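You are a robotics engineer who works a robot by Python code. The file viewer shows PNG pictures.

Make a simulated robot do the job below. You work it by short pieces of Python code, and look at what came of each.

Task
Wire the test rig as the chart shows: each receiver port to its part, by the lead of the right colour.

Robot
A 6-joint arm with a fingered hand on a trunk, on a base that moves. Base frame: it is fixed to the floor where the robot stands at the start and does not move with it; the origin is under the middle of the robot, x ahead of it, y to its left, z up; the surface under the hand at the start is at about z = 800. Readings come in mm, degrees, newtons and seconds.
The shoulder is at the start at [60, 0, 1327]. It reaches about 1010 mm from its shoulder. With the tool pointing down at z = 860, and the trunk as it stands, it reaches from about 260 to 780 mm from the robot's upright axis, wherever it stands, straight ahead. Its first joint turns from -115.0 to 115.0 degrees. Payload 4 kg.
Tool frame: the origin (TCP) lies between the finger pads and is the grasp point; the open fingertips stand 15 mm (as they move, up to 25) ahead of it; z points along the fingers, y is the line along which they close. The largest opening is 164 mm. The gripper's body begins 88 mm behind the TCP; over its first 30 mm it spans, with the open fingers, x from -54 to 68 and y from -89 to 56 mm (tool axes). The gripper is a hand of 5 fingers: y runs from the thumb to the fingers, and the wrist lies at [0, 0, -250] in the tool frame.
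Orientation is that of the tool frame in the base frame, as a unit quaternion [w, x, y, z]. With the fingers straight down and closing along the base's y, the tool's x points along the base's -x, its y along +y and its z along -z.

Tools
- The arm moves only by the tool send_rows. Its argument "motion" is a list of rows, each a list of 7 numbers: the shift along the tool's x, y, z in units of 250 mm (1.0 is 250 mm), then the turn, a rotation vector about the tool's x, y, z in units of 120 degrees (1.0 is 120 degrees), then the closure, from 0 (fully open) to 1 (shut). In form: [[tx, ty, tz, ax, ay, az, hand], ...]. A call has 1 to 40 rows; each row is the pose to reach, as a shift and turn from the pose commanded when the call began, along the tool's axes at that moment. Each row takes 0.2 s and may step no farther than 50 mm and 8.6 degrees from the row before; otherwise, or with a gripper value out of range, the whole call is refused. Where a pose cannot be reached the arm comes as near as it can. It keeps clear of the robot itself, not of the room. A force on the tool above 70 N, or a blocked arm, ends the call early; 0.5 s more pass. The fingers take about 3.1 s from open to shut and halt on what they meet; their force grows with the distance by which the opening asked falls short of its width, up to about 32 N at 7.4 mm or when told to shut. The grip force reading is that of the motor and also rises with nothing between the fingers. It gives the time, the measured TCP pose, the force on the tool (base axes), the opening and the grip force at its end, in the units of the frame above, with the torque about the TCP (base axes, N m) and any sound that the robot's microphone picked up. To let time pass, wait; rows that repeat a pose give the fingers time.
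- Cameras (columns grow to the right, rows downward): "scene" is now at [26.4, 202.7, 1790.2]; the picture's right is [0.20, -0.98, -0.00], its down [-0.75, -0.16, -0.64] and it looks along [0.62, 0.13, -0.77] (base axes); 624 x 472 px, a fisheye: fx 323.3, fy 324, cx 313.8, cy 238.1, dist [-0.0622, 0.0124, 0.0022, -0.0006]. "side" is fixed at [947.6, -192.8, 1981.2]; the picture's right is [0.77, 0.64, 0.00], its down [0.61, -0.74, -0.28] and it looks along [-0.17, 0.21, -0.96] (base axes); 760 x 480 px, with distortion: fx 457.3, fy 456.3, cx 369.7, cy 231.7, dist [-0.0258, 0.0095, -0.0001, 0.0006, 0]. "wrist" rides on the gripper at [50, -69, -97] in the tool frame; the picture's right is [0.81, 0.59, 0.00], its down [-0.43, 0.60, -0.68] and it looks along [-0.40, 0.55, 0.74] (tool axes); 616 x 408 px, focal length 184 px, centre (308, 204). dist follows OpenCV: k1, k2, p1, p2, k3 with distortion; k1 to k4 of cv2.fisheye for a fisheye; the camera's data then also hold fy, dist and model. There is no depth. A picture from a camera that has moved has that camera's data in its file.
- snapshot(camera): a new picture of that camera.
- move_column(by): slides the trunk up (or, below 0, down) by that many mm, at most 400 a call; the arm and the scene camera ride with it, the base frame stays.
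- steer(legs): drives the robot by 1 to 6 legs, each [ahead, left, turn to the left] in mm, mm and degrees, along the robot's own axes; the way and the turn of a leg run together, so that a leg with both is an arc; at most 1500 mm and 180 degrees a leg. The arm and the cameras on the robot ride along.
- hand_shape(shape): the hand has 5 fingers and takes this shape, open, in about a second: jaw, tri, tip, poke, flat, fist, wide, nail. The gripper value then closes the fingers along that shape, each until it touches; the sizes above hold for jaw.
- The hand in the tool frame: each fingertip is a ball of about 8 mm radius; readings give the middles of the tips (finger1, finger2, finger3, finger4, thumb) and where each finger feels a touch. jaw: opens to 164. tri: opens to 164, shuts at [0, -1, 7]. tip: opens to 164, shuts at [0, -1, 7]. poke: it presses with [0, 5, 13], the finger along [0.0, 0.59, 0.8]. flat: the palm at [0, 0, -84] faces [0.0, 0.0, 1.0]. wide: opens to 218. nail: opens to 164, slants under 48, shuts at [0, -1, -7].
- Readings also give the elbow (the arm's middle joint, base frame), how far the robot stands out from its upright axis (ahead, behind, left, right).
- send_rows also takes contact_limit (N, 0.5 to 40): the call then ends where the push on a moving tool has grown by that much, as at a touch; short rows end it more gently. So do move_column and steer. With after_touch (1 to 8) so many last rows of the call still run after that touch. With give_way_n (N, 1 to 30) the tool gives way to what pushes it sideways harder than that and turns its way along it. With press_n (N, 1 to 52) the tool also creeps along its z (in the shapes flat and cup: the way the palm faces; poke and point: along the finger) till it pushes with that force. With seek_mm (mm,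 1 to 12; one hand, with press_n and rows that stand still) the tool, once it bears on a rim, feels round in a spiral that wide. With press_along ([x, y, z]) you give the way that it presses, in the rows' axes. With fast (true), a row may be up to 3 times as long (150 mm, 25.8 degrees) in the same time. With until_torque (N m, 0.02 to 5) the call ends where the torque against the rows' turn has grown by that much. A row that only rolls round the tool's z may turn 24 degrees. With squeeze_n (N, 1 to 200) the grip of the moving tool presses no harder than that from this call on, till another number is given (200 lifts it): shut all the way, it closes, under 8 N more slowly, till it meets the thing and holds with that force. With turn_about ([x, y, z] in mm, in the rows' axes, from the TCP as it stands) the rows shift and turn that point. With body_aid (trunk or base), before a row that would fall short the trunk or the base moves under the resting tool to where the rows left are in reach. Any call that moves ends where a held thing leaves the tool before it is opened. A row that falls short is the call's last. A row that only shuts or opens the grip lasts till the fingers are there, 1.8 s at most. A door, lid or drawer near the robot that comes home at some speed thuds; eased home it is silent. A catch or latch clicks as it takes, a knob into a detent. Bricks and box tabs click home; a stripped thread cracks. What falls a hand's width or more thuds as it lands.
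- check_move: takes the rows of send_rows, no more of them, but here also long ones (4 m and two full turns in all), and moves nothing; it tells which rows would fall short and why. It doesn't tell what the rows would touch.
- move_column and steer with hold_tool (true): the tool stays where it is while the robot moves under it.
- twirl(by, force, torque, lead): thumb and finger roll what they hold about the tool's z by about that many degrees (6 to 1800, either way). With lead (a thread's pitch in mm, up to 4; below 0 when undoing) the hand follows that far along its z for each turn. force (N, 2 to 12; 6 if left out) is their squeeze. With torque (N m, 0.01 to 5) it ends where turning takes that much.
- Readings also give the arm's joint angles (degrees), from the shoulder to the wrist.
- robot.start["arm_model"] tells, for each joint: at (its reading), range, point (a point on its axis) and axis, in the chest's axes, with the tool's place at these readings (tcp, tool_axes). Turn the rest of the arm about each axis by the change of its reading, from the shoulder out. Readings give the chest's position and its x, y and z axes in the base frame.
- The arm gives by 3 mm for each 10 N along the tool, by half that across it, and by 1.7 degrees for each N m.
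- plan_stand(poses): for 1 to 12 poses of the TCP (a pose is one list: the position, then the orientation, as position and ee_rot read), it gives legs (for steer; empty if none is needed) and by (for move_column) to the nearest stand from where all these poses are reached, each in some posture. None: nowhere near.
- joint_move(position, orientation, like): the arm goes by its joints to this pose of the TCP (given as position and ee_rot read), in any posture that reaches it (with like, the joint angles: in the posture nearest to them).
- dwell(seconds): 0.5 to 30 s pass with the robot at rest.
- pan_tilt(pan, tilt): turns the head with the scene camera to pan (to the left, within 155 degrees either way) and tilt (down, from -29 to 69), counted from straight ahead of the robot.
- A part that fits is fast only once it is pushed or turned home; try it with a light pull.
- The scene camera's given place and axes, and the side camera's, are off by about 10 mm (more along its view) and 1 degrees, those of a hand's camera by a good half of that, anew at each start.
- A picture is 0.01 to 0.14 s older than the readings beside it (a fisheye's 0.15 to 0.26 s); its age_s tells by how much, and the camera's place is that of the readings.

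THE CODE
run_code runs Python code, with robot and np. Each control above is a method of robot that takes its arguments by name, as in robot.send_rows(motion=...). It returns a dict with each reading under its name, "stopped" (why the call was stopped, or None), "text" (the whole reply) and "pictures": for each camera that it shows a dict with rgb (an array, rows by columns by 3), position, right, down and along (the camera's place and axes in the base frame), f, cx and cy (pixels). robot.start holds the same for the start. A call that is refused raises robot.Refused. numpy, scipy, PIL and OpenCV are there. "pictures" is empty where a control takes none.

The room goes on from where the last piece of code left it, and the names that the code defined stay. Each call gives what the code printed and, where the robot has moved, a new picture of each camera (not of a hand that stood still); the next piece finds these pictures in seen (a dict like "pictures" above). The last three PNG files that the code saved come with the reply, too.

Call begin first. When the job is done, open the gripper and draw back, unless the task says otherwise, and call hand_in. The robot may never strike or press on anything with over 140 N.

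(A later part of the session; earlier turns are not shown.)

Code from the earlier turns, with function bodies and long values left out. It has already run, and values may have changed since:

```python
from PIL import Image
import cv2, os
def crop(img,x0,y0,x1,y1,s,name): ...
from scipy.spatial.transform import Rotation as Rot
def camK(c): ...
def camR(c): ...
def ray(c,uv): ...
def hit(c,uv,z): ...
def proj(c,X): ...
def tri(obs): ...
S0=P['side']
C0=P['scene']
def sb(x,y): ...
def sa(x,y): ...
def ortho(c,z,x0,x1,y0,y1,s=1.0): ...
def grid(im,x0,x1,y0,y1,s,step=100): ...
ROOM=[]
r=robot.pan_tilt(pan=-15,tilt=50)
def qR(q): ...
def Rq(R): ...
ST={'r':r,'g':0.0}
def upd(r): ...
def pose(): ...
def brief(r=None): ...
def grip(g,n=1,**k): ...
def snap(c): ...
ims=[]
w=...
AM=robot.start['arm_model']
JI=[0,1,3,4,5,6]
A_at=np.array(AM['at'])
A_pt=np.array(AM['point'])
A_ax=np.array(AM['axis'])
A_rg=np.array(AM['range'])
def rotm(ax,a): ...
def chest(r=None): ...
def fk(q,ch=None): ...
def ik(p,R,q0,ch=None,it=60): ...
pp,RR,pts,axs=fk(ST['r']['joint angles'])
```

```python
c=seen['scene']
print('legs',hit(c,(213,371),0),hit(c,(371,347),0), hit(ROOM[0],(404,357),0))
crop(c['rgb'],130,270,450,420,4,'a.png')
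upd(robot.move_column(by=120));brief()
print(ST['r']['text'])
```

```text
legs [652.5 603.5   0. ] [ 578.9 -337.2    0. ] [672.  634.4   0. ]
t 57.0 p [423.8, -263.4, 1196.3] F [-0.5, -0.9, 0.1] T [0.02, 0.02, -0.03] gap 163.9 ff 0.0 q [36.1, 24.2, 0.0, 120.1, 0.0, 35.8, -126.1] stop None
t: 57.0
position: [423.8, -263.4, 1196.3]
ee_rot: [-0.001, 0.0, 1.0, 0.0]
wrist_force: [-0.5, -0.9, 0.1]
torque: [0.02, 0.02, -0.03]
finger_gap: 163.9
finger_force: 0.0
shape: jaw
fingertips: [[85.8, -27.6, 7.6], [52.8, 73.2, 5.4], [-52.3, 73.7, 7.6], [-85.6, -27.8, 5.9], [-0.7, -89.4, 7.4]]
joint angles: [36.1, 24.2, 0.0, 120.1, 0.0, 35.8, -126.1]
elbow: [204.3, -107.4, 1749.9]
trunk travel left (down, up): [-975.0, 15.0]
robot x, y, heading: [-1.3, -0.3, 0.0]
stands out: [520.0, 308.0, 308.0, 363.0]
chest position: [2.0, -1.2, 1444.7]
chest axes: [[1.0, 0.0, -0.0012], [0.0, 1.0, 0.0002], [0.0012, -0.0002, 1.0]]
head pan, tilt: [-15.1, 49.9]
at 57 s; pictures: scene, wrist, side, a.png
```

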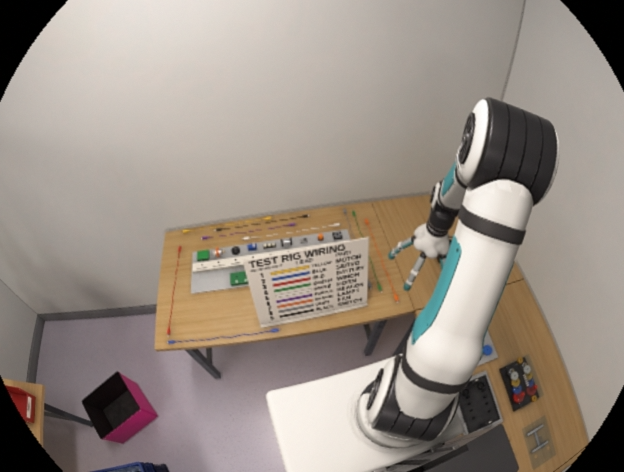

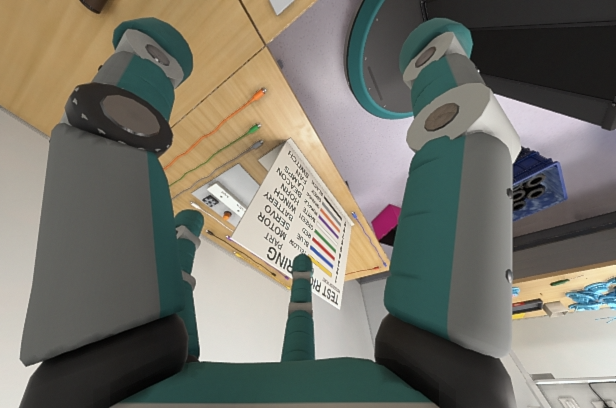

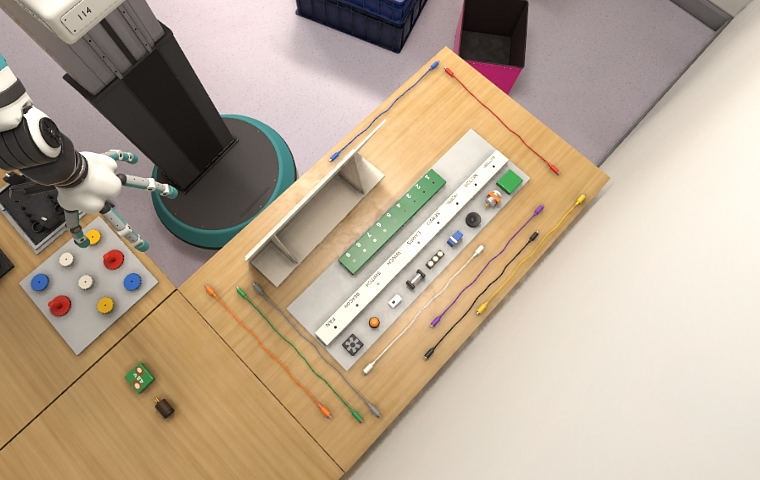

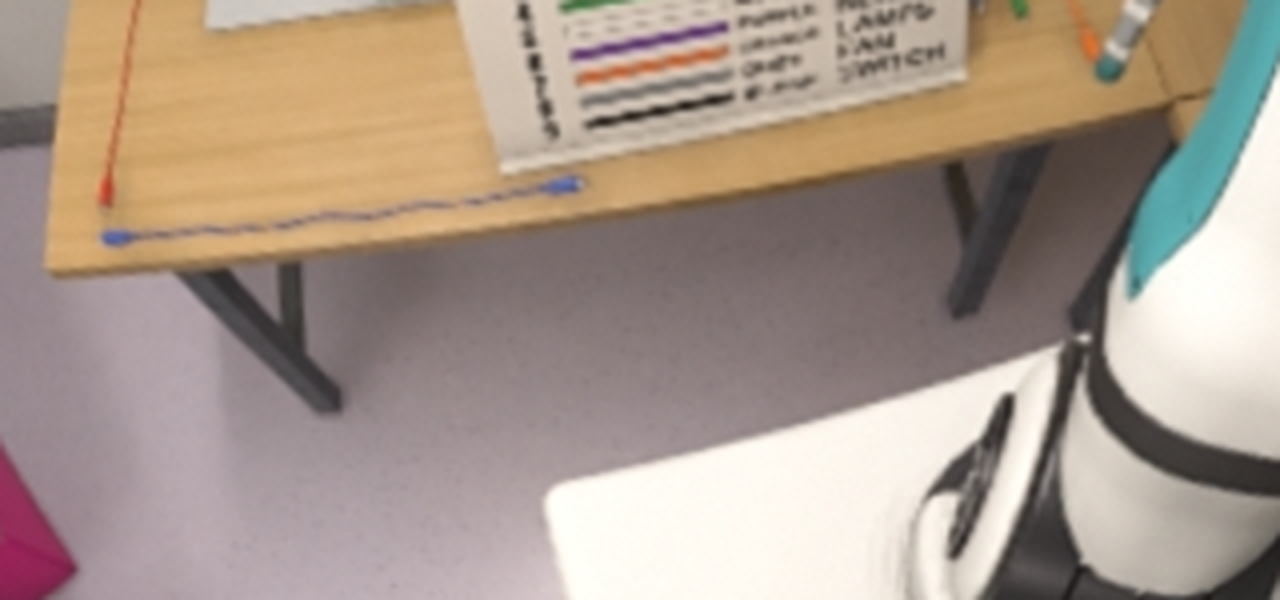

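```python
YAW=-5.0
RT=rotm([0,0,1],YAW)   # bench axes: a (ahead), l (left), z
def W(a,l,z): return RT@np.array([a,l,z],float)
def B(p): return np.array(p,float)@RT
for n,p in [('NL',(534,672,800)),('FL',(1150,618,800)),('wall',(1219,1191,0)),('wall2',(1200,1035,0)),('chTL',(653,225,1100)),('chTR',(636,-190,1100)),('chB1',(660,222,800)),('chB2',(642,-200,800)),('chF',(540,226,800)),('chF2',(522,-198,800))]: print(n,B(p))
# chart frame (base coords): front-bottom edge
CH_O=np.array([531,14,800.]);CH_R=rotm([0,0,1],-2.4)
WALL_A=1100
def seg_d(P,a,b):
    ab=b-a;t=np.clip(((P-a)@ab)/(ab@ab),0,1);return np.linalg.norm(P-(a+t[:,None]*ab),axis=1)
def d_chart(P):
    Q=(P-CH_O)@CH_R
    dy=np.maximum(np.abs(Q[:,1])-214,0);X=Q[:,[0,2]]
    poly=np.array([[-3,0],[122,0],[122,8],[75,150],[114,298],[104,302]],float)
    d=np.min([seg_d(X,poly[i],poly[(i+1)%len(poly)]) for i in range(len(poly))],axis=0)
    from matplotlib.path import Path
    d[Path(poly).contains_points(X)]=0
    return np.hypot(d,dy)
try:
    import matplotlib; print('mpl ok')
except Exception as e:
    print(e)
    def d_chart(P):
        Q=(P-CH_O)@CH_R
        dy=np.maximum(np.abs(Q[:,1])-214,0);X=Q[:,[0,2]]
        poly=np.array([[-3,0],[122,0],[122,8],[75,150],[114,298],[104,302]],float)
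        d=np.min([seg_d(X,poly[i],poly[(i+1)%len(poly)]) for i in range(len(poly))],axis=0)
        ins=np.zeros(len(X),bool)
        for i in range(len(poly)):
            a,b=poly[i],poly[(i+1)%len(poly)]
            if a[1]!=b[1]: ins^=((a[1]>X[:,1])!=(b[1]>X[:,1]))&(X[:,0]<(b[0]-a[0])*(X[:,1]-a[1])/(b[1]-a[1])+a[0])
        d[ins]=0
        return np.hypot(d,dy)
FANG=np.radians([-18,54,126,198,-90])
def hand_spheres(g,shape):
    S=[]
    for i,a in enumerate(FANG):
        rt=90-82*g;zt=7
        if shape=='wide': rt=117-109*g;zt=-10
        if shape in('tip','tri','nail') and i in(0,3): rt=118;zt=-10
        rm=max(52,(46+rt)/2+14)+(8 if shape=='nail' else 0)
        d=np.array([np.cos(a),np.sin(a),0])
        for rr,zz,rad in [(rt,zt,8),((rt+rm)/2,-16,10),(rm,-40,11),((rm+46)/2,-62,11),(46,-85,12)]:
            S.append([*(d*rr+[0,0,zz]),rad])
    S+=[[0,0,-115,56],[0,0,-160,42],[0,0,-200,42],[0,0,-250,52],[52,-72,-100,18],[40,-55,-120,18]]
    return np.array(S)
def clear(p,R,q,g,shape=None,ch=None):
    S=hand_spheres(g,shape or ST['r']['shape']);P=S[:,:3]@R.T+p;rad=S[:,3]
    _,_,pts,_=fk(q,ch)
    fa=np.array([pts[3]+(pts[5]-pts[3])*t for t in np.linspace(0,1,12)])
    P=np.vstack([P,fa]);rad=np.r_[rad,np.full(12,55)]
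    dc=(d_chart(P)-rad).min();dw=(WALL_A-B(P)[:,0]-rad).min();dt=(P[:,2]-rad-800).min()
    return np.array([dc,dw,dt])
def interp(p0,R0,p1,R1,step=30,dang=6,about=None):
    rv=Rot.from_matrix(R0.T@R1).as_rotvec();ab=np.zeros(3) if about is None else np.array(about,float)
    c0=p0+R0@ab;c1=p1+R1@ab
    n=int(max(1,np.ceil((np.linalg.norm(c1-c0)+np.linalg.norm(rv)*np.linalg.norm(ab))/step),np.ceil(np.degrees(np.linalg.norm(rv))/dang)))
    out=[]
    for i in range(1,n+1):
        R=R0@Rot.from_rotvec(rv*i/n).as_matrix();out.append((c0+(c1-c0)*i/n-R@ab,R))
    return out
def check(path,g,q=None,ch=None,shape=None):
    q=np.array(ST['r']['joint angles'] if q is None else q,float);m=np.full(3,1e9);emax=0;jump=0
    for p,R in path:
        q1,e=ik(p,R,q,ch);jump=max(jump,np.abs(q1-q).max());q=q1;emax=max(emax,e);m=np.minimum(m,clear(p,R,q,g,shape,ch))
    return m,emax,jump,q
def rows_of(path,p0,R0,g):
    return [[*map(float,R0.T@(p-p0)/250),*map(float,np.degrees(Rot.from_matrix(R0.T@R).as_rotvec())/120),float(g)] for p,R in path]
def run_path(path,g=None,minc=(15,10,-3),force=False,**k):
    g=ST['g'] if g is None else g
    m,e,j,q=check(path,g)
    if not force and (e>5e-3 or j>35 or (m<np.array(minc)).any()):
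        raise RuntimeError(f'path not ok: clear {m} err {e:.4f} jump {j:.0f} q {q}')
    ST['g']=g
    p0,R0=pose()
    while path:
        part,path=path[:40],path[40:]
        r=upd(robot.send_rows(motion=rows_of(part,p0,R0,g),**k))
        if r['stopped']: break
        p0,R0=part[-1]
    return r
def goto(p,R=None,g=None,step=30,dang=6,about=None,**k):
    p0,R0=pose();R=R0 if R is None else R
    r=run_path(interp(p0,R0,np.array(p,float),R,step,dang,about),g,**k)
    if r['stopped']: print('STOPPED',r['stopped'])
    return r
def Rdown(psi,th=0):
    # psi: bench heading of the thumb (0 ahead, 90 left); th: lean, fingers pointing toward the thumb side
    u=RT@np.array([np.cos(np.radians(psi)),np.sin(np.radians(psi)),0]);t=np.radians(th);Z=np.array([0,0,1.])
    z=u*np.sin(t)-Z*np.cos(t);y=-u*np.cos(t)-Z*np.sin(t)
    return np.c_[np.cross(y,z),y,z]
def stand(a,l,hd=0,**k):
    x,y,h=ST['r']['robot x, y, heading'];t=W(a,l,0);dh=YAW+hd-h
    if abs(dh)>1.5:
        upd(robot.steer(legs=[[0,0,float(dh)]],**k));x,y,h=ST['r']['robot x, y, heading']
    d=rotm([0,0,1],-h)@(t-[x,y,0])
    r=upd(robot.steer(legs=[[float(d[0]),float(d[1]),0]],**k))
    print('stand',B([*r['robot x, y, heading'][:2],0])[:2],r['robot x, y, heading'][2]-YAW,r['stopped'])
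upd(robot.steer(legs=[[0,200,0]]));brief()
stand(-20,230)
print(B(pose()[0]))
```

```text
NL [473.4 716.  800. ]
FL [1091.8  715.9  800. ]
wall [1110.6 1292.7    0. ]
wall2 [1105.2 1135.6    0. ]
chTL [ 630.9  281.1 1100. ]
chTR [ 650.1 -133.8 1100. ]
chB1 [638.1 278.7 800. ]
chB2 [ 657.  -143.3  800. ]
chF [518.2 272.2 800. ]
chF2 [ 537.3 -151.8  800. ]
No module named 'matplotlib'
t 59.1 p [421.5, -61.9, 1196.7] F [0.3, 0.5, -0.2] T [-0.03, 0.01, 0.03] gap 163.9 ff 0.1 q [36.1, 24.0, 0.0, 120.2, -0.1, 35.8, -126.0] stop None
stand [-24.6 229.9] 0.2999999999999998 None
[ 401.1  -31.2 1196.7]
at 62 s; pictures: scene, wrist, side
```

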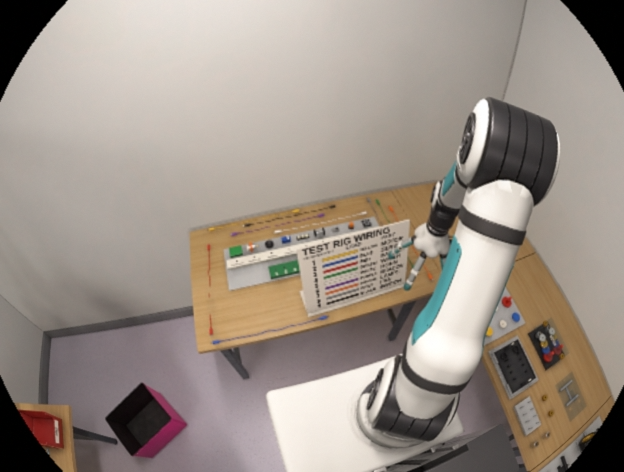

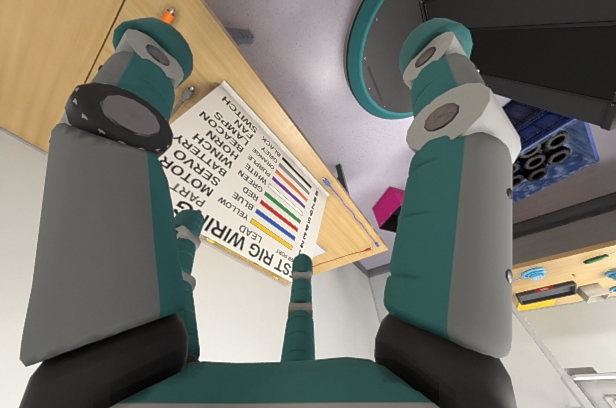

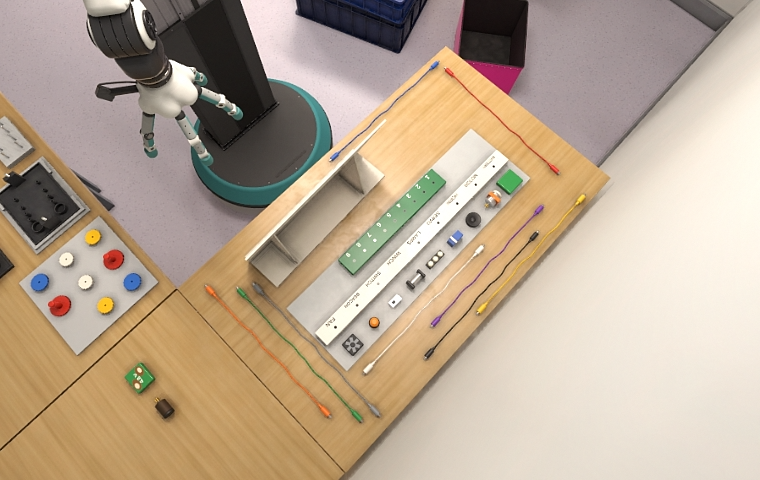

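```python
def lean(R,az,t):
    # lean so that the fingers point toward bench azimuth az
    u=RT@np.array([np.cos(np.radians(az)),np.sin(np.radians(az)),0])
    return rotm(np.cross(u,[0,0,1.]),t)@R
R=lean(Rdown(-126),0,35)
goto(W(440,65,1010),R);brief()
w=snap('wrist');im=w['rgb'][::-1,::-1].copy()
crop(im,130,90,490,408,3.5,'a.png')
```

```text
Traceback (most recent call last):
  File "code8", line 7, in <module>
    goto(W(440,65,1010),R);brief()
    ~~~~^^^^^^^^^^^^^^^^^^
  File "code7", line 85, in goto
    r=run_path(interp(p0,R0,np.array(p,float),R,step,dang,about),g,**k)
  File "code7", line 74, in run_path
    raise RuntimeError(f'path not ok: clear {m} err {e:.4f} jump {j:.0f} q {q}')
RuntimeError: path not ok: clear [ 85.2 577.9 147.2] err 1.1627 jump 34 q [  33.1   54.1    0.   131.4  150.5   39.7 -172. ]
at 62 s; pictures: none, as the robot has not moved
```

```python
R=lean(Rdown(-126),0,8)
goto(W(455,75,1010),R);brief()
w=snap('wrist');im=w['rgb'][::-1,::-1].copy()
crop(im,130,90,490,408,3.5,'a.png')
```

```text
t 63.7 p [460.4, 34.9, 1012.9] F [0.9, -0.8, -0.6] T [0.02, 0.0, -0.02] gap 163.9 ff 0.1 q [22.3, 48.9, 0.0, 119.5, 33.8, 5.1, -109.7] stop None
   > joints allow a turn about the tool's z of: [290.0, -70.0]
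at 64 s; pictures: scene, wrist, side, a.png
```

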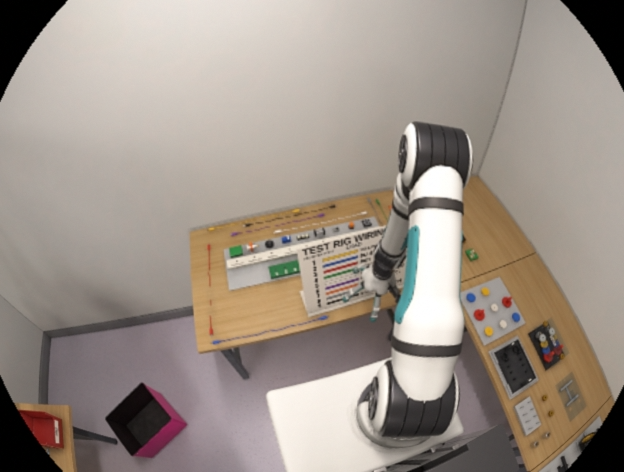

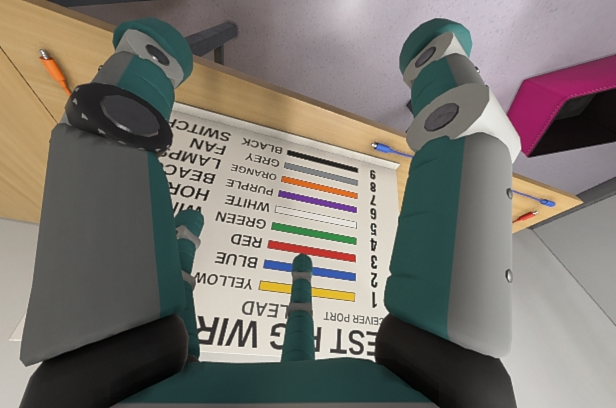

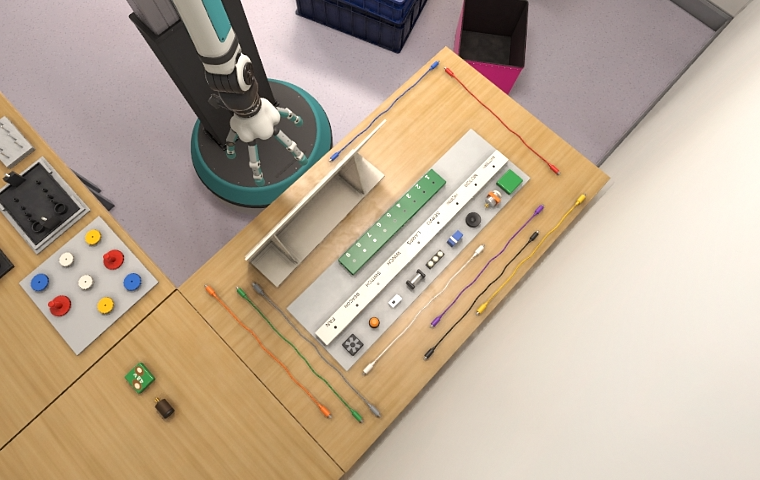

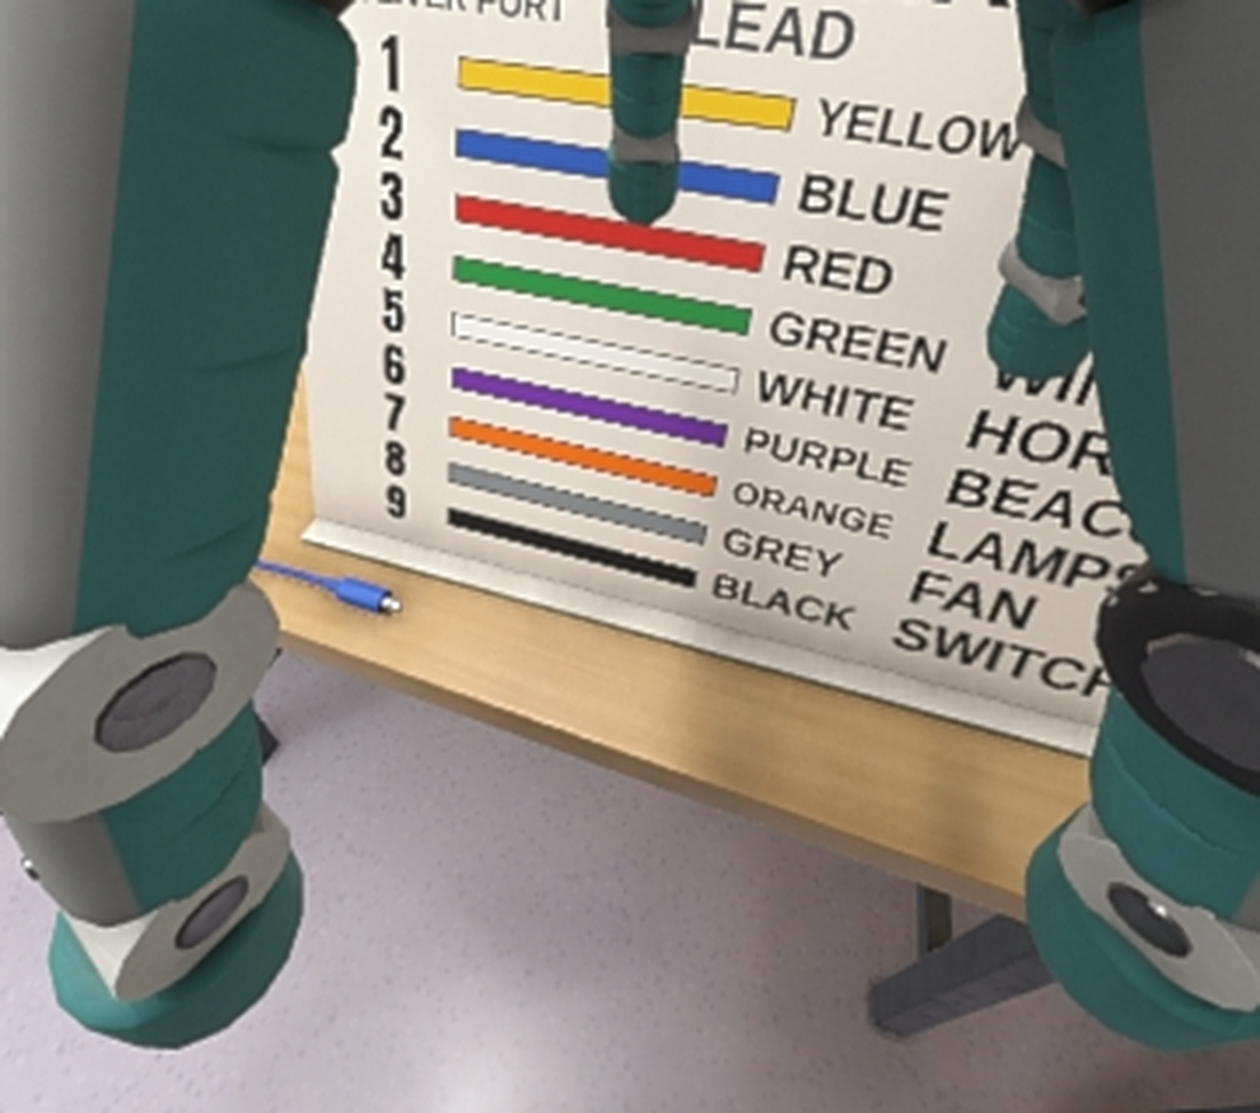

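```python
CHART={1:('yellow','MOTOR'),2:('blue','SERVO'),3:('red','BATTERY'),4:('green','WINCH'),5:('white','HORN'),6:('purple','BEACON'),7:('orange','LAMPS'),8:('grey','FAN'),9:('black','SWITCH')}
goto(W(440,150,1180),Rdown(-126));
goto(W(480,330,1180),Rdown(-126));brief()
stand(230,300)
robot.pan_tilt(pan=0,tilt=62)
goto(W(780,450,1150),Rdown(-126))
goto(W(800,450,900),Rdown(-126));brief()
VIEWS=[]
def view(tag=''):
    r=robot.snapshot(camera='wrist');c=r['pictures']['wrist']
    src=r if 'position' in r else ST['r']
    c['tp']=np.array(src['position'],float);c['tR']=qR(src['ee_rot']);c['tag']=tag
    VIEWS.append(c);return c
c=view();print(robot.snapshot(camera='wrist').keys())
crop(c['rgb'],150,0,450,280,4,'a.png')
```

```text
t 68.1 p [507.7, 287.1, 1179.5] F [-0.4, 0.5, -0.2] T [-0.01, 0.04, 0.02] gap 163.9 ff 0.0 q [-12.5, 26.5, 0.0, 119.7, 0.0, 33.8, -41.6] stop None
   > joints allow a turn about the tool's z of: [210.0, -130.0]
stand [229.  302.7] -0.40000000000000036 None
t 76.2 p [836.5, 383.2, 899.4] F [0.0, -0.7, 1.3] T [0.01, -0.03, 0.02] gap 163.9 ff 0.1 q [-16.6, 72.9, 0.0, 85.8, 0.1, 21.2, -37.6] stop None
   > joints allow a turn about the tool's z of: [210.0, -130.0]
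dict_keys(['stopped', 'text', 'taken', 'pictures'])
at 76 s; pictures: scene, wrist, side, a.png
```

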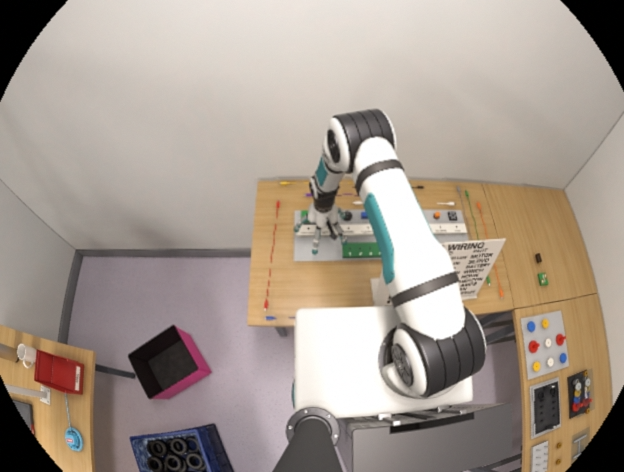

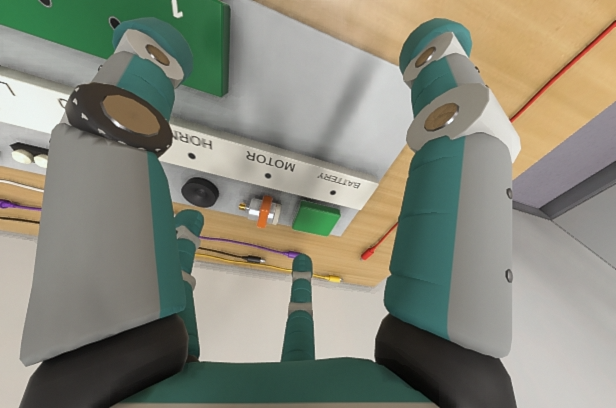

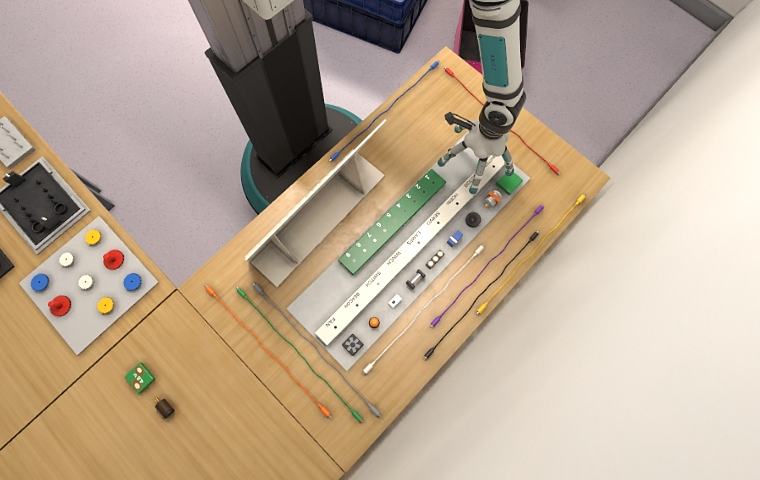

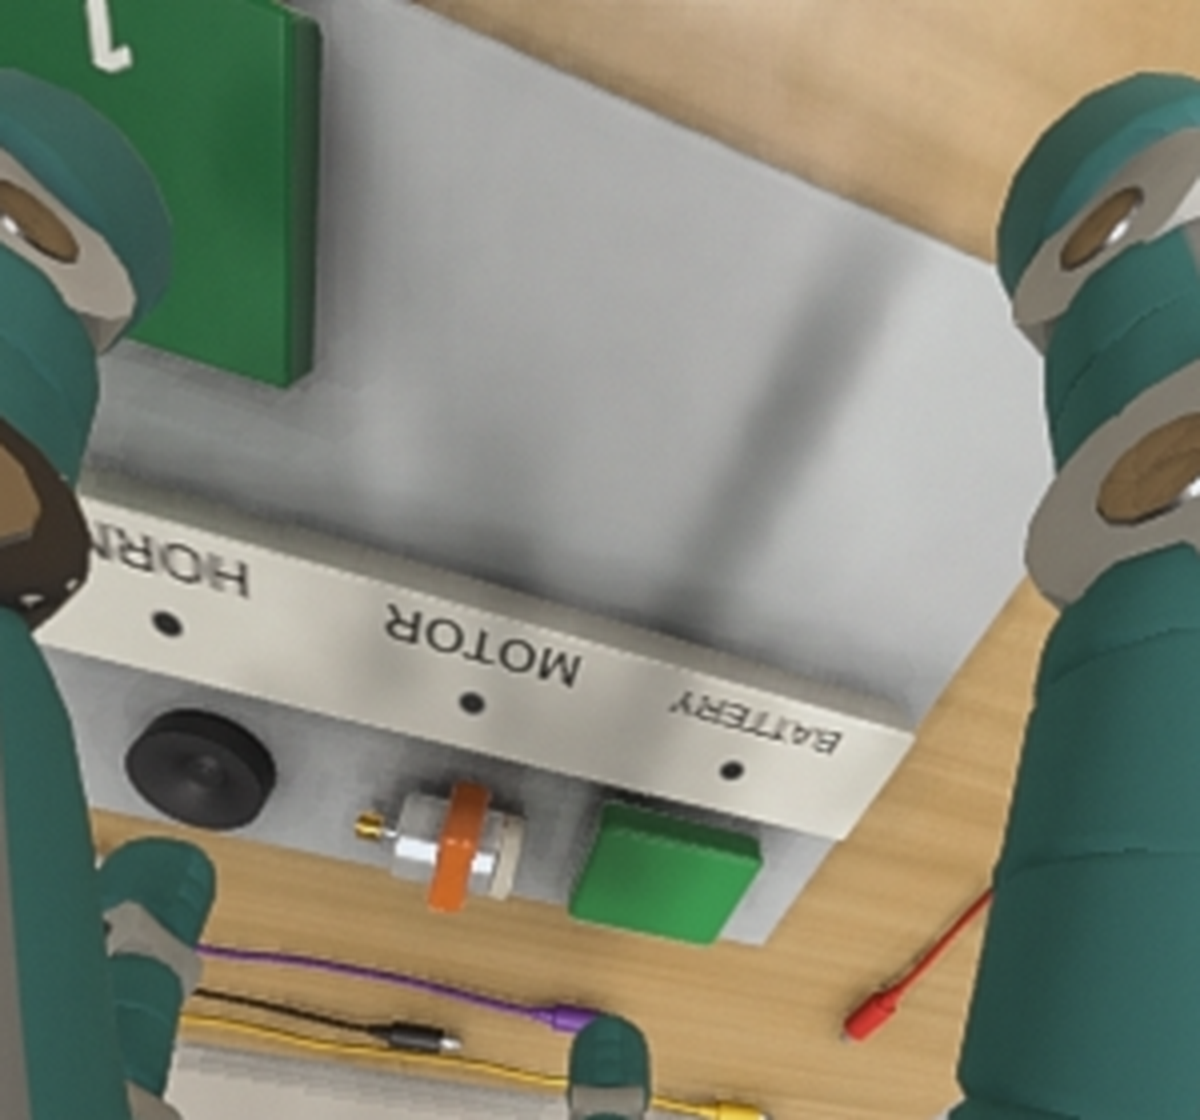

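```python
for (a,l,z,psi,az,t) in [(810,400,890,-144,0,0),(800,430,885,-190,0,0),(800,430,885,-240,0,0),(800,430,885,-290,0,0),(800,430,900,-240,-90,15),(800,430,890,-90,0,0),(800,430,885,-40,0,0),(800,430,885,10,0,0),(800,420,900,-54,-90,15),(810,420,900,-100,-90,15),(830,450,950,-144,0,0)]:
    try:
        goto(W(a,l,z),lean(Rdown(psi),az,t),dang=8);robot.dwell(seconds=0.5);upd(robot.dwell(seconds=0.5));view('cal')
    except RuntimeError as e: print(psi,e)
ims=[v['rgb'] for v in VIEWS[1:]]
while len(ims)%3: ims.append(ims[0]*0)
Image.fromarray(np.vstack([np.hstack(ims[i:i+3]) for i in range(0,len(ims),3)])).save('a.png')
for v in VIEWS: print(v['tR'].T@(v['position']-v['tp']),np.round(v['tR'].T@v['along']*100,2))
```

```text
10 path not ok: clear [135.4 201.7  68.2] err 0.0779 jump 7 q [ -13.9   74.7    0.    85.2    0.2   20.  -172. ]
[ 51.7 -69.6 -97.1] [-39.9  54.8  73.5]
[ 49.8 -69.3 -97.3] [-39.9  54.6  73.7]
[ 50.8 -69.2 -98.5] [-39.6  54.8  73.7]
[ 49.4 -69.9 -98.2] [-39.9  54.5  73.7]
[  47.9  -68.1 -100.5] [-39.7  54.7  73.7]
[ 49.  -70.7 -97.4] [-39.9  55.   73.4]
[ 50.9 -68.2 -97.4] [-39.6  54.7  73.8]
[ 51.  -69.3 -98.9] [-39.8  54.5  73.8]
[ 49.7 -70.1 -97.6] [-39.8  54.8  73.6]
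[ 52.  -70.2 -99. ] [-39.7  54.9  73.5]
[ 48.8 -70.9 -98.4] [-39.7  54.9  73.6]
at 104 s; pictures: scene, wrist, side, a.png
```

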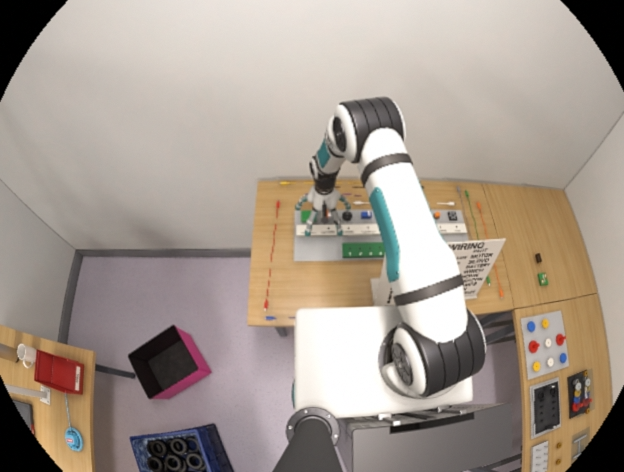

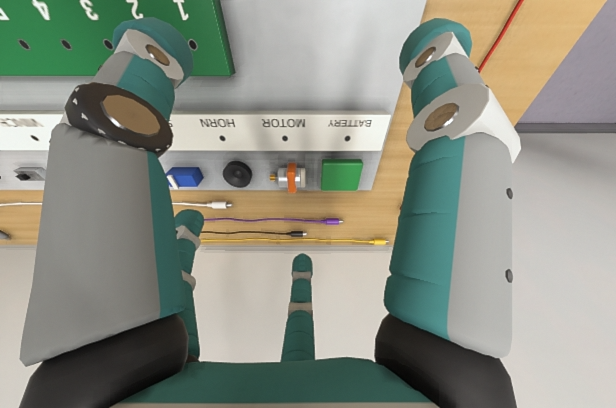

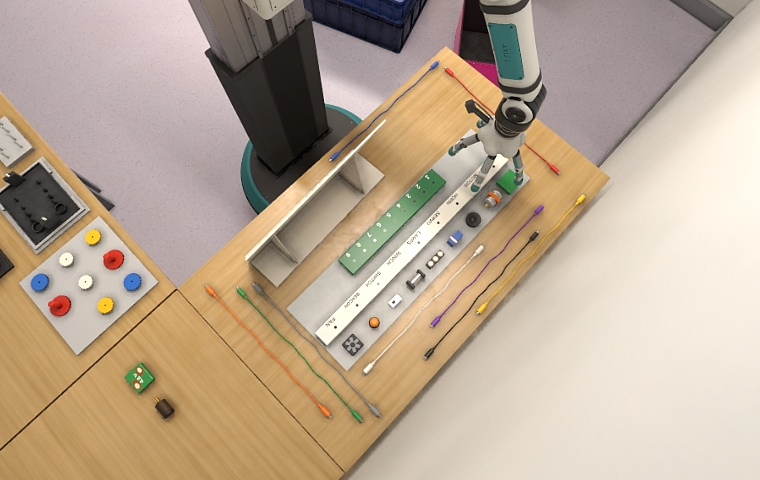

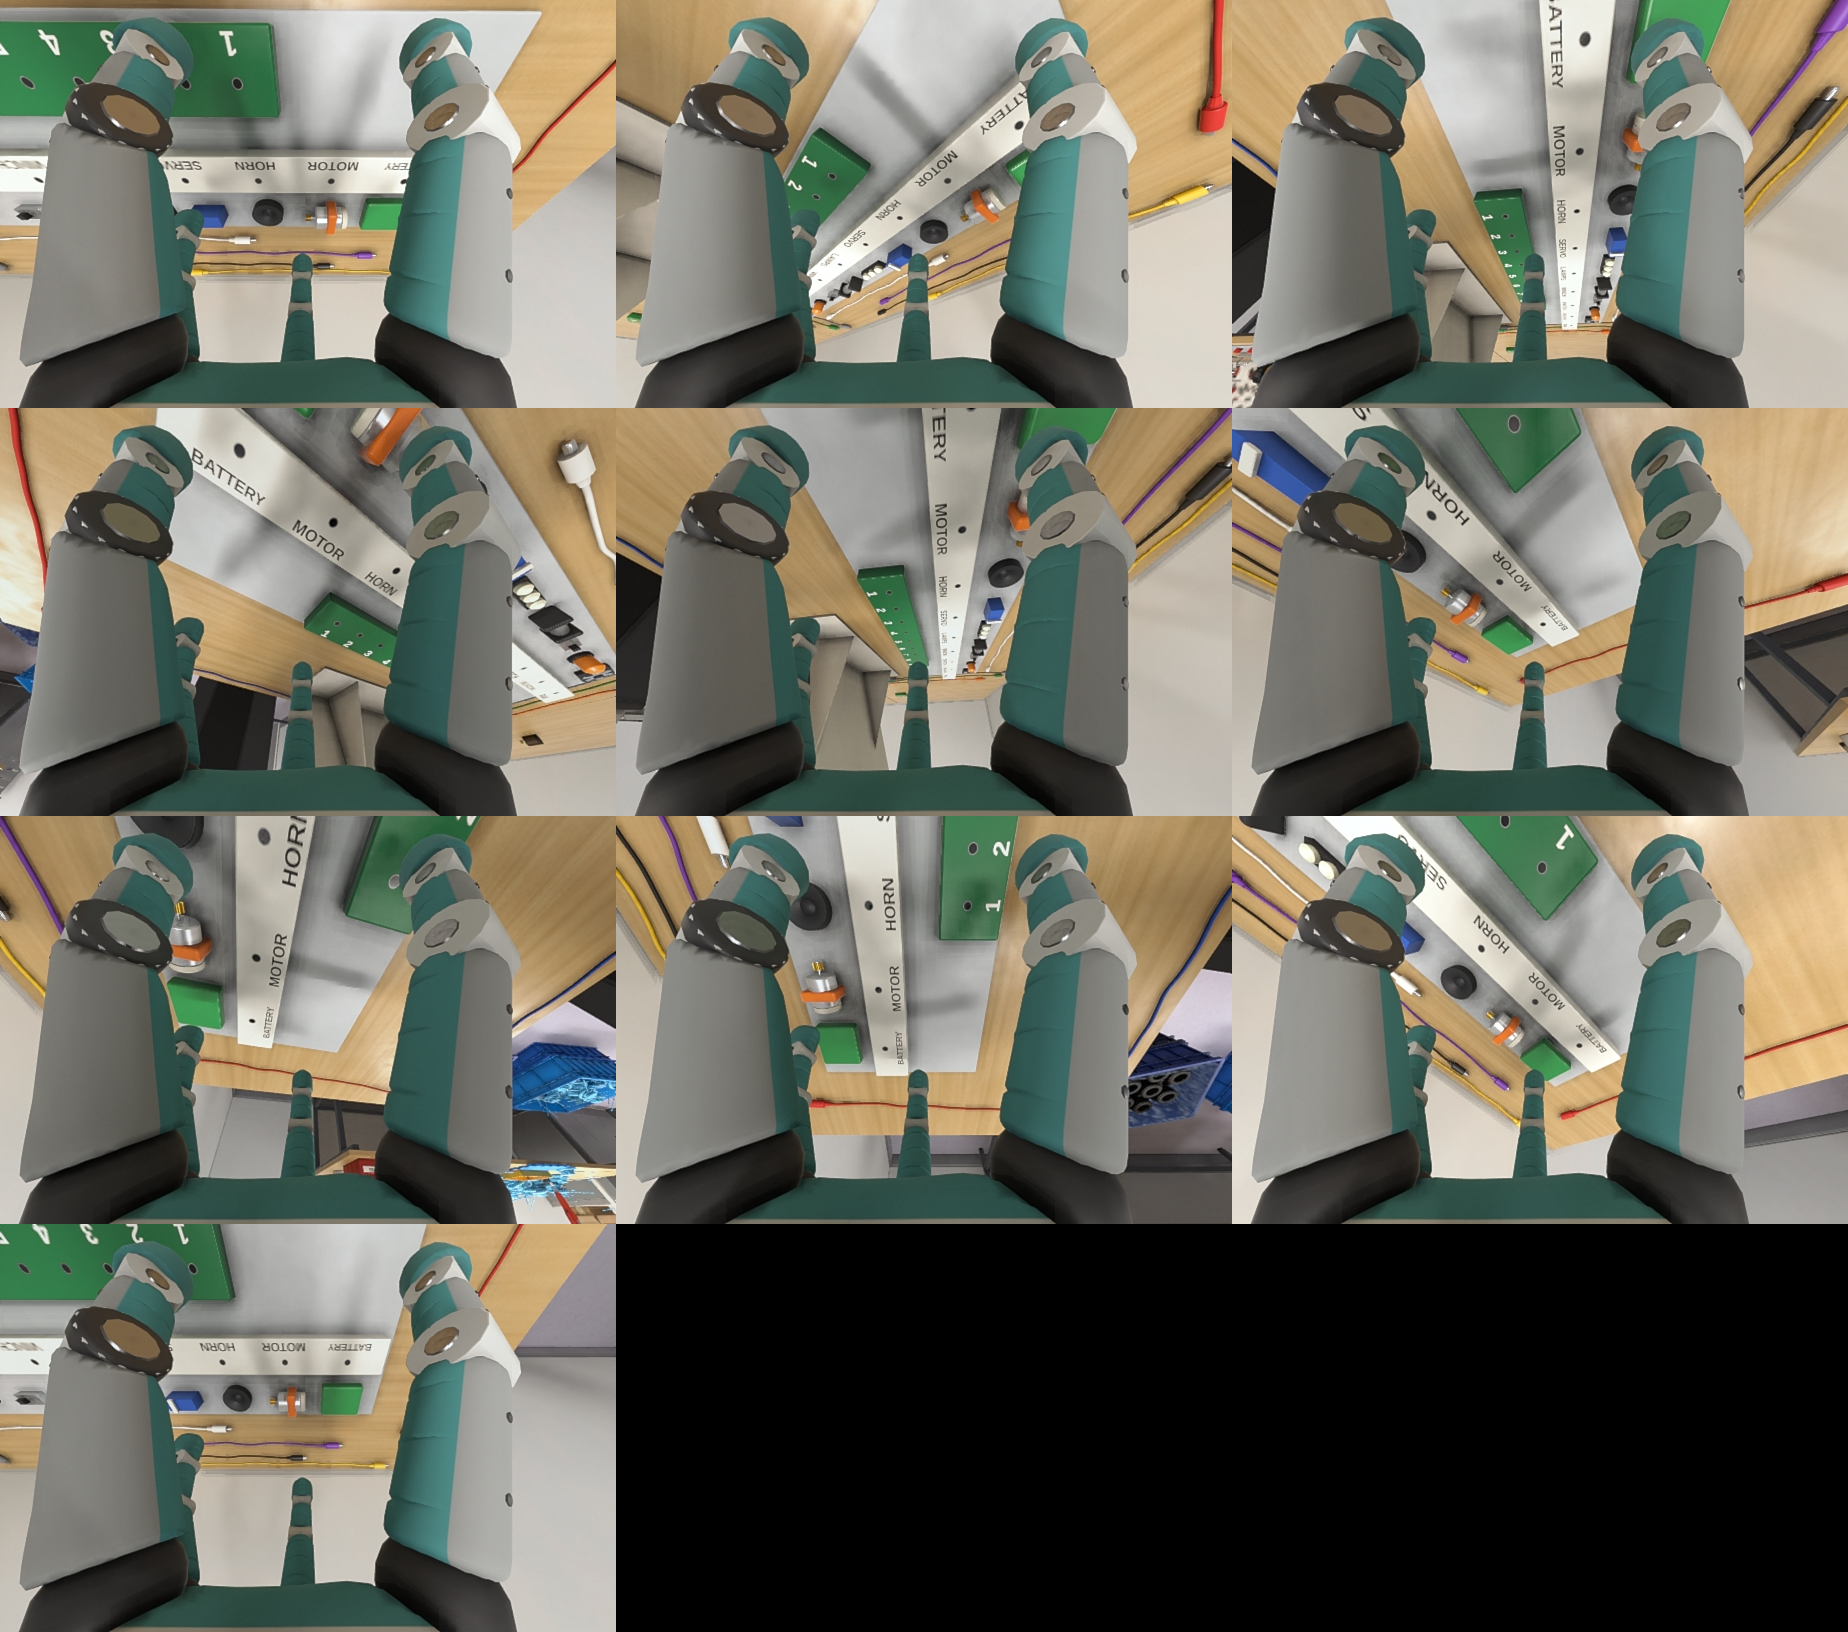

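```python
from scipy.optimize import least_squares
def blob(img,uv,rad=7,thr=0.5):
    g=img[...,1].astype(float);u,v=uv
    for it in range(2):
        x0,y0=int(round(u))-rad,int(round(v))-rad
        if x0<0 or y0<0 or x0+2*rad+1>g.shape[1] or y0+2*rad+1>g.shape[0]: return None
        p=img[y0:y0+2*rad+1,x0:x0+2*rad+1].astype(float)
        bg=np.median(np.vstack([p[0],p[-1],p[:,0],p[:,-1]]),axis=0)
        d=np.linalg.norm(p-bg,axis=2);m=(d>thr*d[2:-2,2:-2].max()).astype(np.uint8)
        n,lab,st,ce=cv2.connectedComponentsWithStats(m)
        if n<2: return None
        k=1+np.argmin(np.linalg.norm(ce[1:]-rad,axis=1)+5*(st[1:,4]<3))
        from scipy.ndimage import binary_fill_holes
        mm=binary_fill_holes(lab==k);md=cv2.dilate(mm.astype(np.uint8),np.ones((3,3)))>0
        wgt=np.where(mm,1.0,0)*0+np.clip(d/(0.8*d[mm].max()),0,1)*md
        wgt[cv2.erode(mm.astype(np.uint8),np.ones((3,3)))>0]=1
        Y,X=np.mgrid[:2*rad+1,:2*rad+1];u=x0+(wgt*X).sum()/wgt.sum();v=y0+(wgt*Y).sum()/wgt.sum()
    return np.array([u,v])
man={0:{'BATTERY':(333,192),'MOTOR':(268,175),'HORN':(192,156)},
1:{'MOTOR':(331,180),'HORN':(258,180),'SERVO':(185,180),1:(237,84)},
2:{'BATTERY':(403,126),'MOTOR':(331,181),'HORN':(283,218),'SERVO':(249,244),1:(216,176)},
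3:{'BATTERY':(353,39),'MOTOR':(347,151),'HORN':(345,211),'SERVO':(343,248),1:(274,215)},
4:{'BATTERY':(239,42),'MOTOR':(333,114),'HORN':(396,162),1:(336,215),2:(359,228)},
5:{'MOTOR':(346,121),'HORN':(341,178),1:(274,184)},
6:{'HORN':(200,107),'MOTOR':(268,174),'BATTERY':(313,219),1:(282,16)},
7:{'HORN':(264,20),'MOTOR':(257,142),'BATTERY':(252,205)},
8:{'HORN':(252,89),'MOTOR':(262,174),'BATTERY':(269,232),1:(351,90),2:(357,32)},
9:{'HORN':(249,132),'MOTOR':(303,186),'BATTERY':(347,229),1:(310,52)},
10:{'HORN':(222,138),'MOTOR':(285,138),'BATTERY':(347,138),3:(66,44),4:(24,44),'WINCH':(34,138)}}
OBS=[]
for i,d in man.items():
    for n,uv in d.items():
        b=blob(VIEWS[i]['rgb'],uv,rad=10 if uv[1]<60 else 7 if uv[1]<150 else 5)
        if b is not None and np.linalg.norm(b-uv)<2.5: OBS.append((i,n,b))
        else: print('skip',i,n,b)
CT0=np.array([50,-69,-97.5]);CR0=camR({'right':np.mean([v['tR'].T@v['right'] for v in VIEWS],0),'down':np.mean([v['tR'].T@v['down'] for v in VIEWS],0),'along':np.mean([v['tR'].T@v['along'] for v in VIEWS],0)})
CT0=np.mean([v['tR'].T@(v['position']-v['tp']) for v in VIEWS],0)
def toolpose(v,mode):
    if mode=='tcp': return v['tp'],v['tR']
    R=camR(v)@CR0.T;p=v['position']-R@CT0
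    if mode=='cam': return p,R
    return (p+v['tp'])/2,Rot.from_matrix([R,v['tR']]).mean().as_matrix()
def mk(p,R,x):
    Rc=R@CR0@Rot.from_rotvec(np.radians(x[3:6])).as_matrix()
    return {'position':p+R@(CT0+x[:3]),'right':Rc[:,0],'down':Rc[:,1],'along':Rc[:,2],'f':183.9,'cx':307.5,'cy':203.5}
names=['BATTERY','MOTOR','HORN','SERVO',1,2]
for mode in ['tcp','cam','avg']:
    X0=np.array([tri([(VIEWS[i],b) for i,n,b in OBS if n==m])[0] for m in names])
    def res(x):
        cs=[mk(*toolpose(v,mode),x) for v in VIEWS];X=x[6:].reshape(-1,3)
        return np.concatenate([proj(cs[i],X[names.index(n)])-b for i,n,b in OBS if n in names]+[x[:3]/8,x[3:6]/0.8])
    s=least_squares(res,np.r_[np.zeros(6),X0.ravel()])
    print(mode,np.round(s.x[:6]*10),'rms',np.sqrt(np.mean(s.fun**2)));print(B(s.x[6:].reshape(-1,3)))
```

```text
skip 6 BATTERY [310.5 215.9]
tcp [ 3. 96. 55.  7.  1. -2.] rms 0.7676383220637872
[[841.8 504.4 823.4]
 [841.8 428.8 823.5]
 [842.1 352.7 823.1]
 [841.9 277.1 823.4]
 [755.6 351.7 822. ]
 [753.9 313.3 818.6]]
cam [11. 82. 48.  3.  1. -2.] rms 0.7069029020108086
[[840.6 505.  824.7]
 [841.  428.8 823.7]
 [841.7 351.9 822.9]
 [841.7 276.7 823.9]
 [754.6 351.7 823.1]
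 [755.5 314.7 824.8]]
avg [ 6. 90. 53.  5.  1. -2.] rms 0.5494228332918302
[[841.1 504.6 824.3]
 [841.3 428.8 823.8]
 [841.8 352.4 823.2]
 [841.7 277.1 823.8]
 [755.2 351.9 822.8]
 [754.8 314.2 821.9]]
at 104 s; pictures: none, as the robot has not moved
```

```python
XC=s.x[:6].copy()
def tcam(): return mk(np.zeros(3),np.eye(3),XC)
def ball(im,c,X,r,col=(255,255,0),sc=1,off=(0,0)):
    d=np.array(X,float)-c['position'];D=np.linalg.norm(d);d/=D
    e1=np.cross(d,[0.3,0.5,0.8]);e1/=np.linalg.norm(e1);e2=np.cross(d,e1);t=np.linspace(0,2*np.pi,40)
    P_=np.array(X)+r*D/np.sqrt(D*D-r*r)*(np.outer(np.cos(t),e1)+np.outer(np.sin(t),e2))
    cv2.polylines(im,[np.round(((proj(c,P_)-off+0.5)*sc-0.5)*8).astype(np.int32)],True,col,1,cv2.LINE_AA,3)
im=cv2.resize(VIEWS[-1]['rgb'],None,fx=2.5,fy=2.5,interpolation=cv2.INTER_CUBIC)
for X in [[85.6,-27.8,7],[53,73,7],[-53,73,7],[-85.6,-27.8,7],[0,-90,7]]:
    ball(im,tcam(),X,8,sc=2.5);ball(im,mk(np.zeros(3),np.eye(3),np.zeros(6)),X,8,(255,0,0),sc=2.5)
Image.fromarray(im).save('a.png')
def view(tag=''):
    r=robot.snapshot(camera='wrist');v=r['pictures']['wrist']
    v['tp'],v['tR']=pose()
    p,R=toolpose(v,'avg');c=mk(p,R,XC);c.update(rgb=v['rgb'],raw=v,p=p,R=R,tag=tag)
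    return c
goto(W(620,620,950),Rdown(-144))
PV=[]
for (a,l,z,psi) in [(580,655,835,-144),(548,630,835,-234),(548,640,835,-54)]:
    goto(W(a,l,z),Rdown(psi),dang=8);upd(robot.dwell(seconds=0.5));PV.append(view())
ims=[]
for c in PV:
    u,v=proj(c,W(545,653,807)).astype(int);v=max(v,50)
    ims.append(cv2.resize(c['rgb'][v-50:v+50,u-50:u+50],None,fx=6,fy=6,interpolation=cv2.INTER_CUBIC));print(u-50,v-50)
Image.fromarray(np.hstack(ims)).save('b.png')
```

```text
Traceback (most recent call last):
  File "code13", line 21, in <module>
    goto(W(a,l,z),Rdown(psi),dang=8);upd(robot.dwell(seconds=0.5));PV.append(view())
    ~~~~^^^^^^^^^^^^^^^^^^^^^^^^^^^^
  File "code7", line 85, in goto
    r=run_path(interp(p0,R0,np.array(p,float),R,step,dang,about),g,**k)
  File "code7", line 74, in run_path
    raise RuntimeError(f'path not ok: clear {m} err {e:.4f} jump {j:.0f} q {q}')
RuntimeError: path not ok: clear [257.5 446.3  20. ] err 0.8711 jump 80 q [-52.3  77.4   0.   98.1 164.   -4.3 107.3]
at 112 s; pictures: scene, wrist, side, a.png
```

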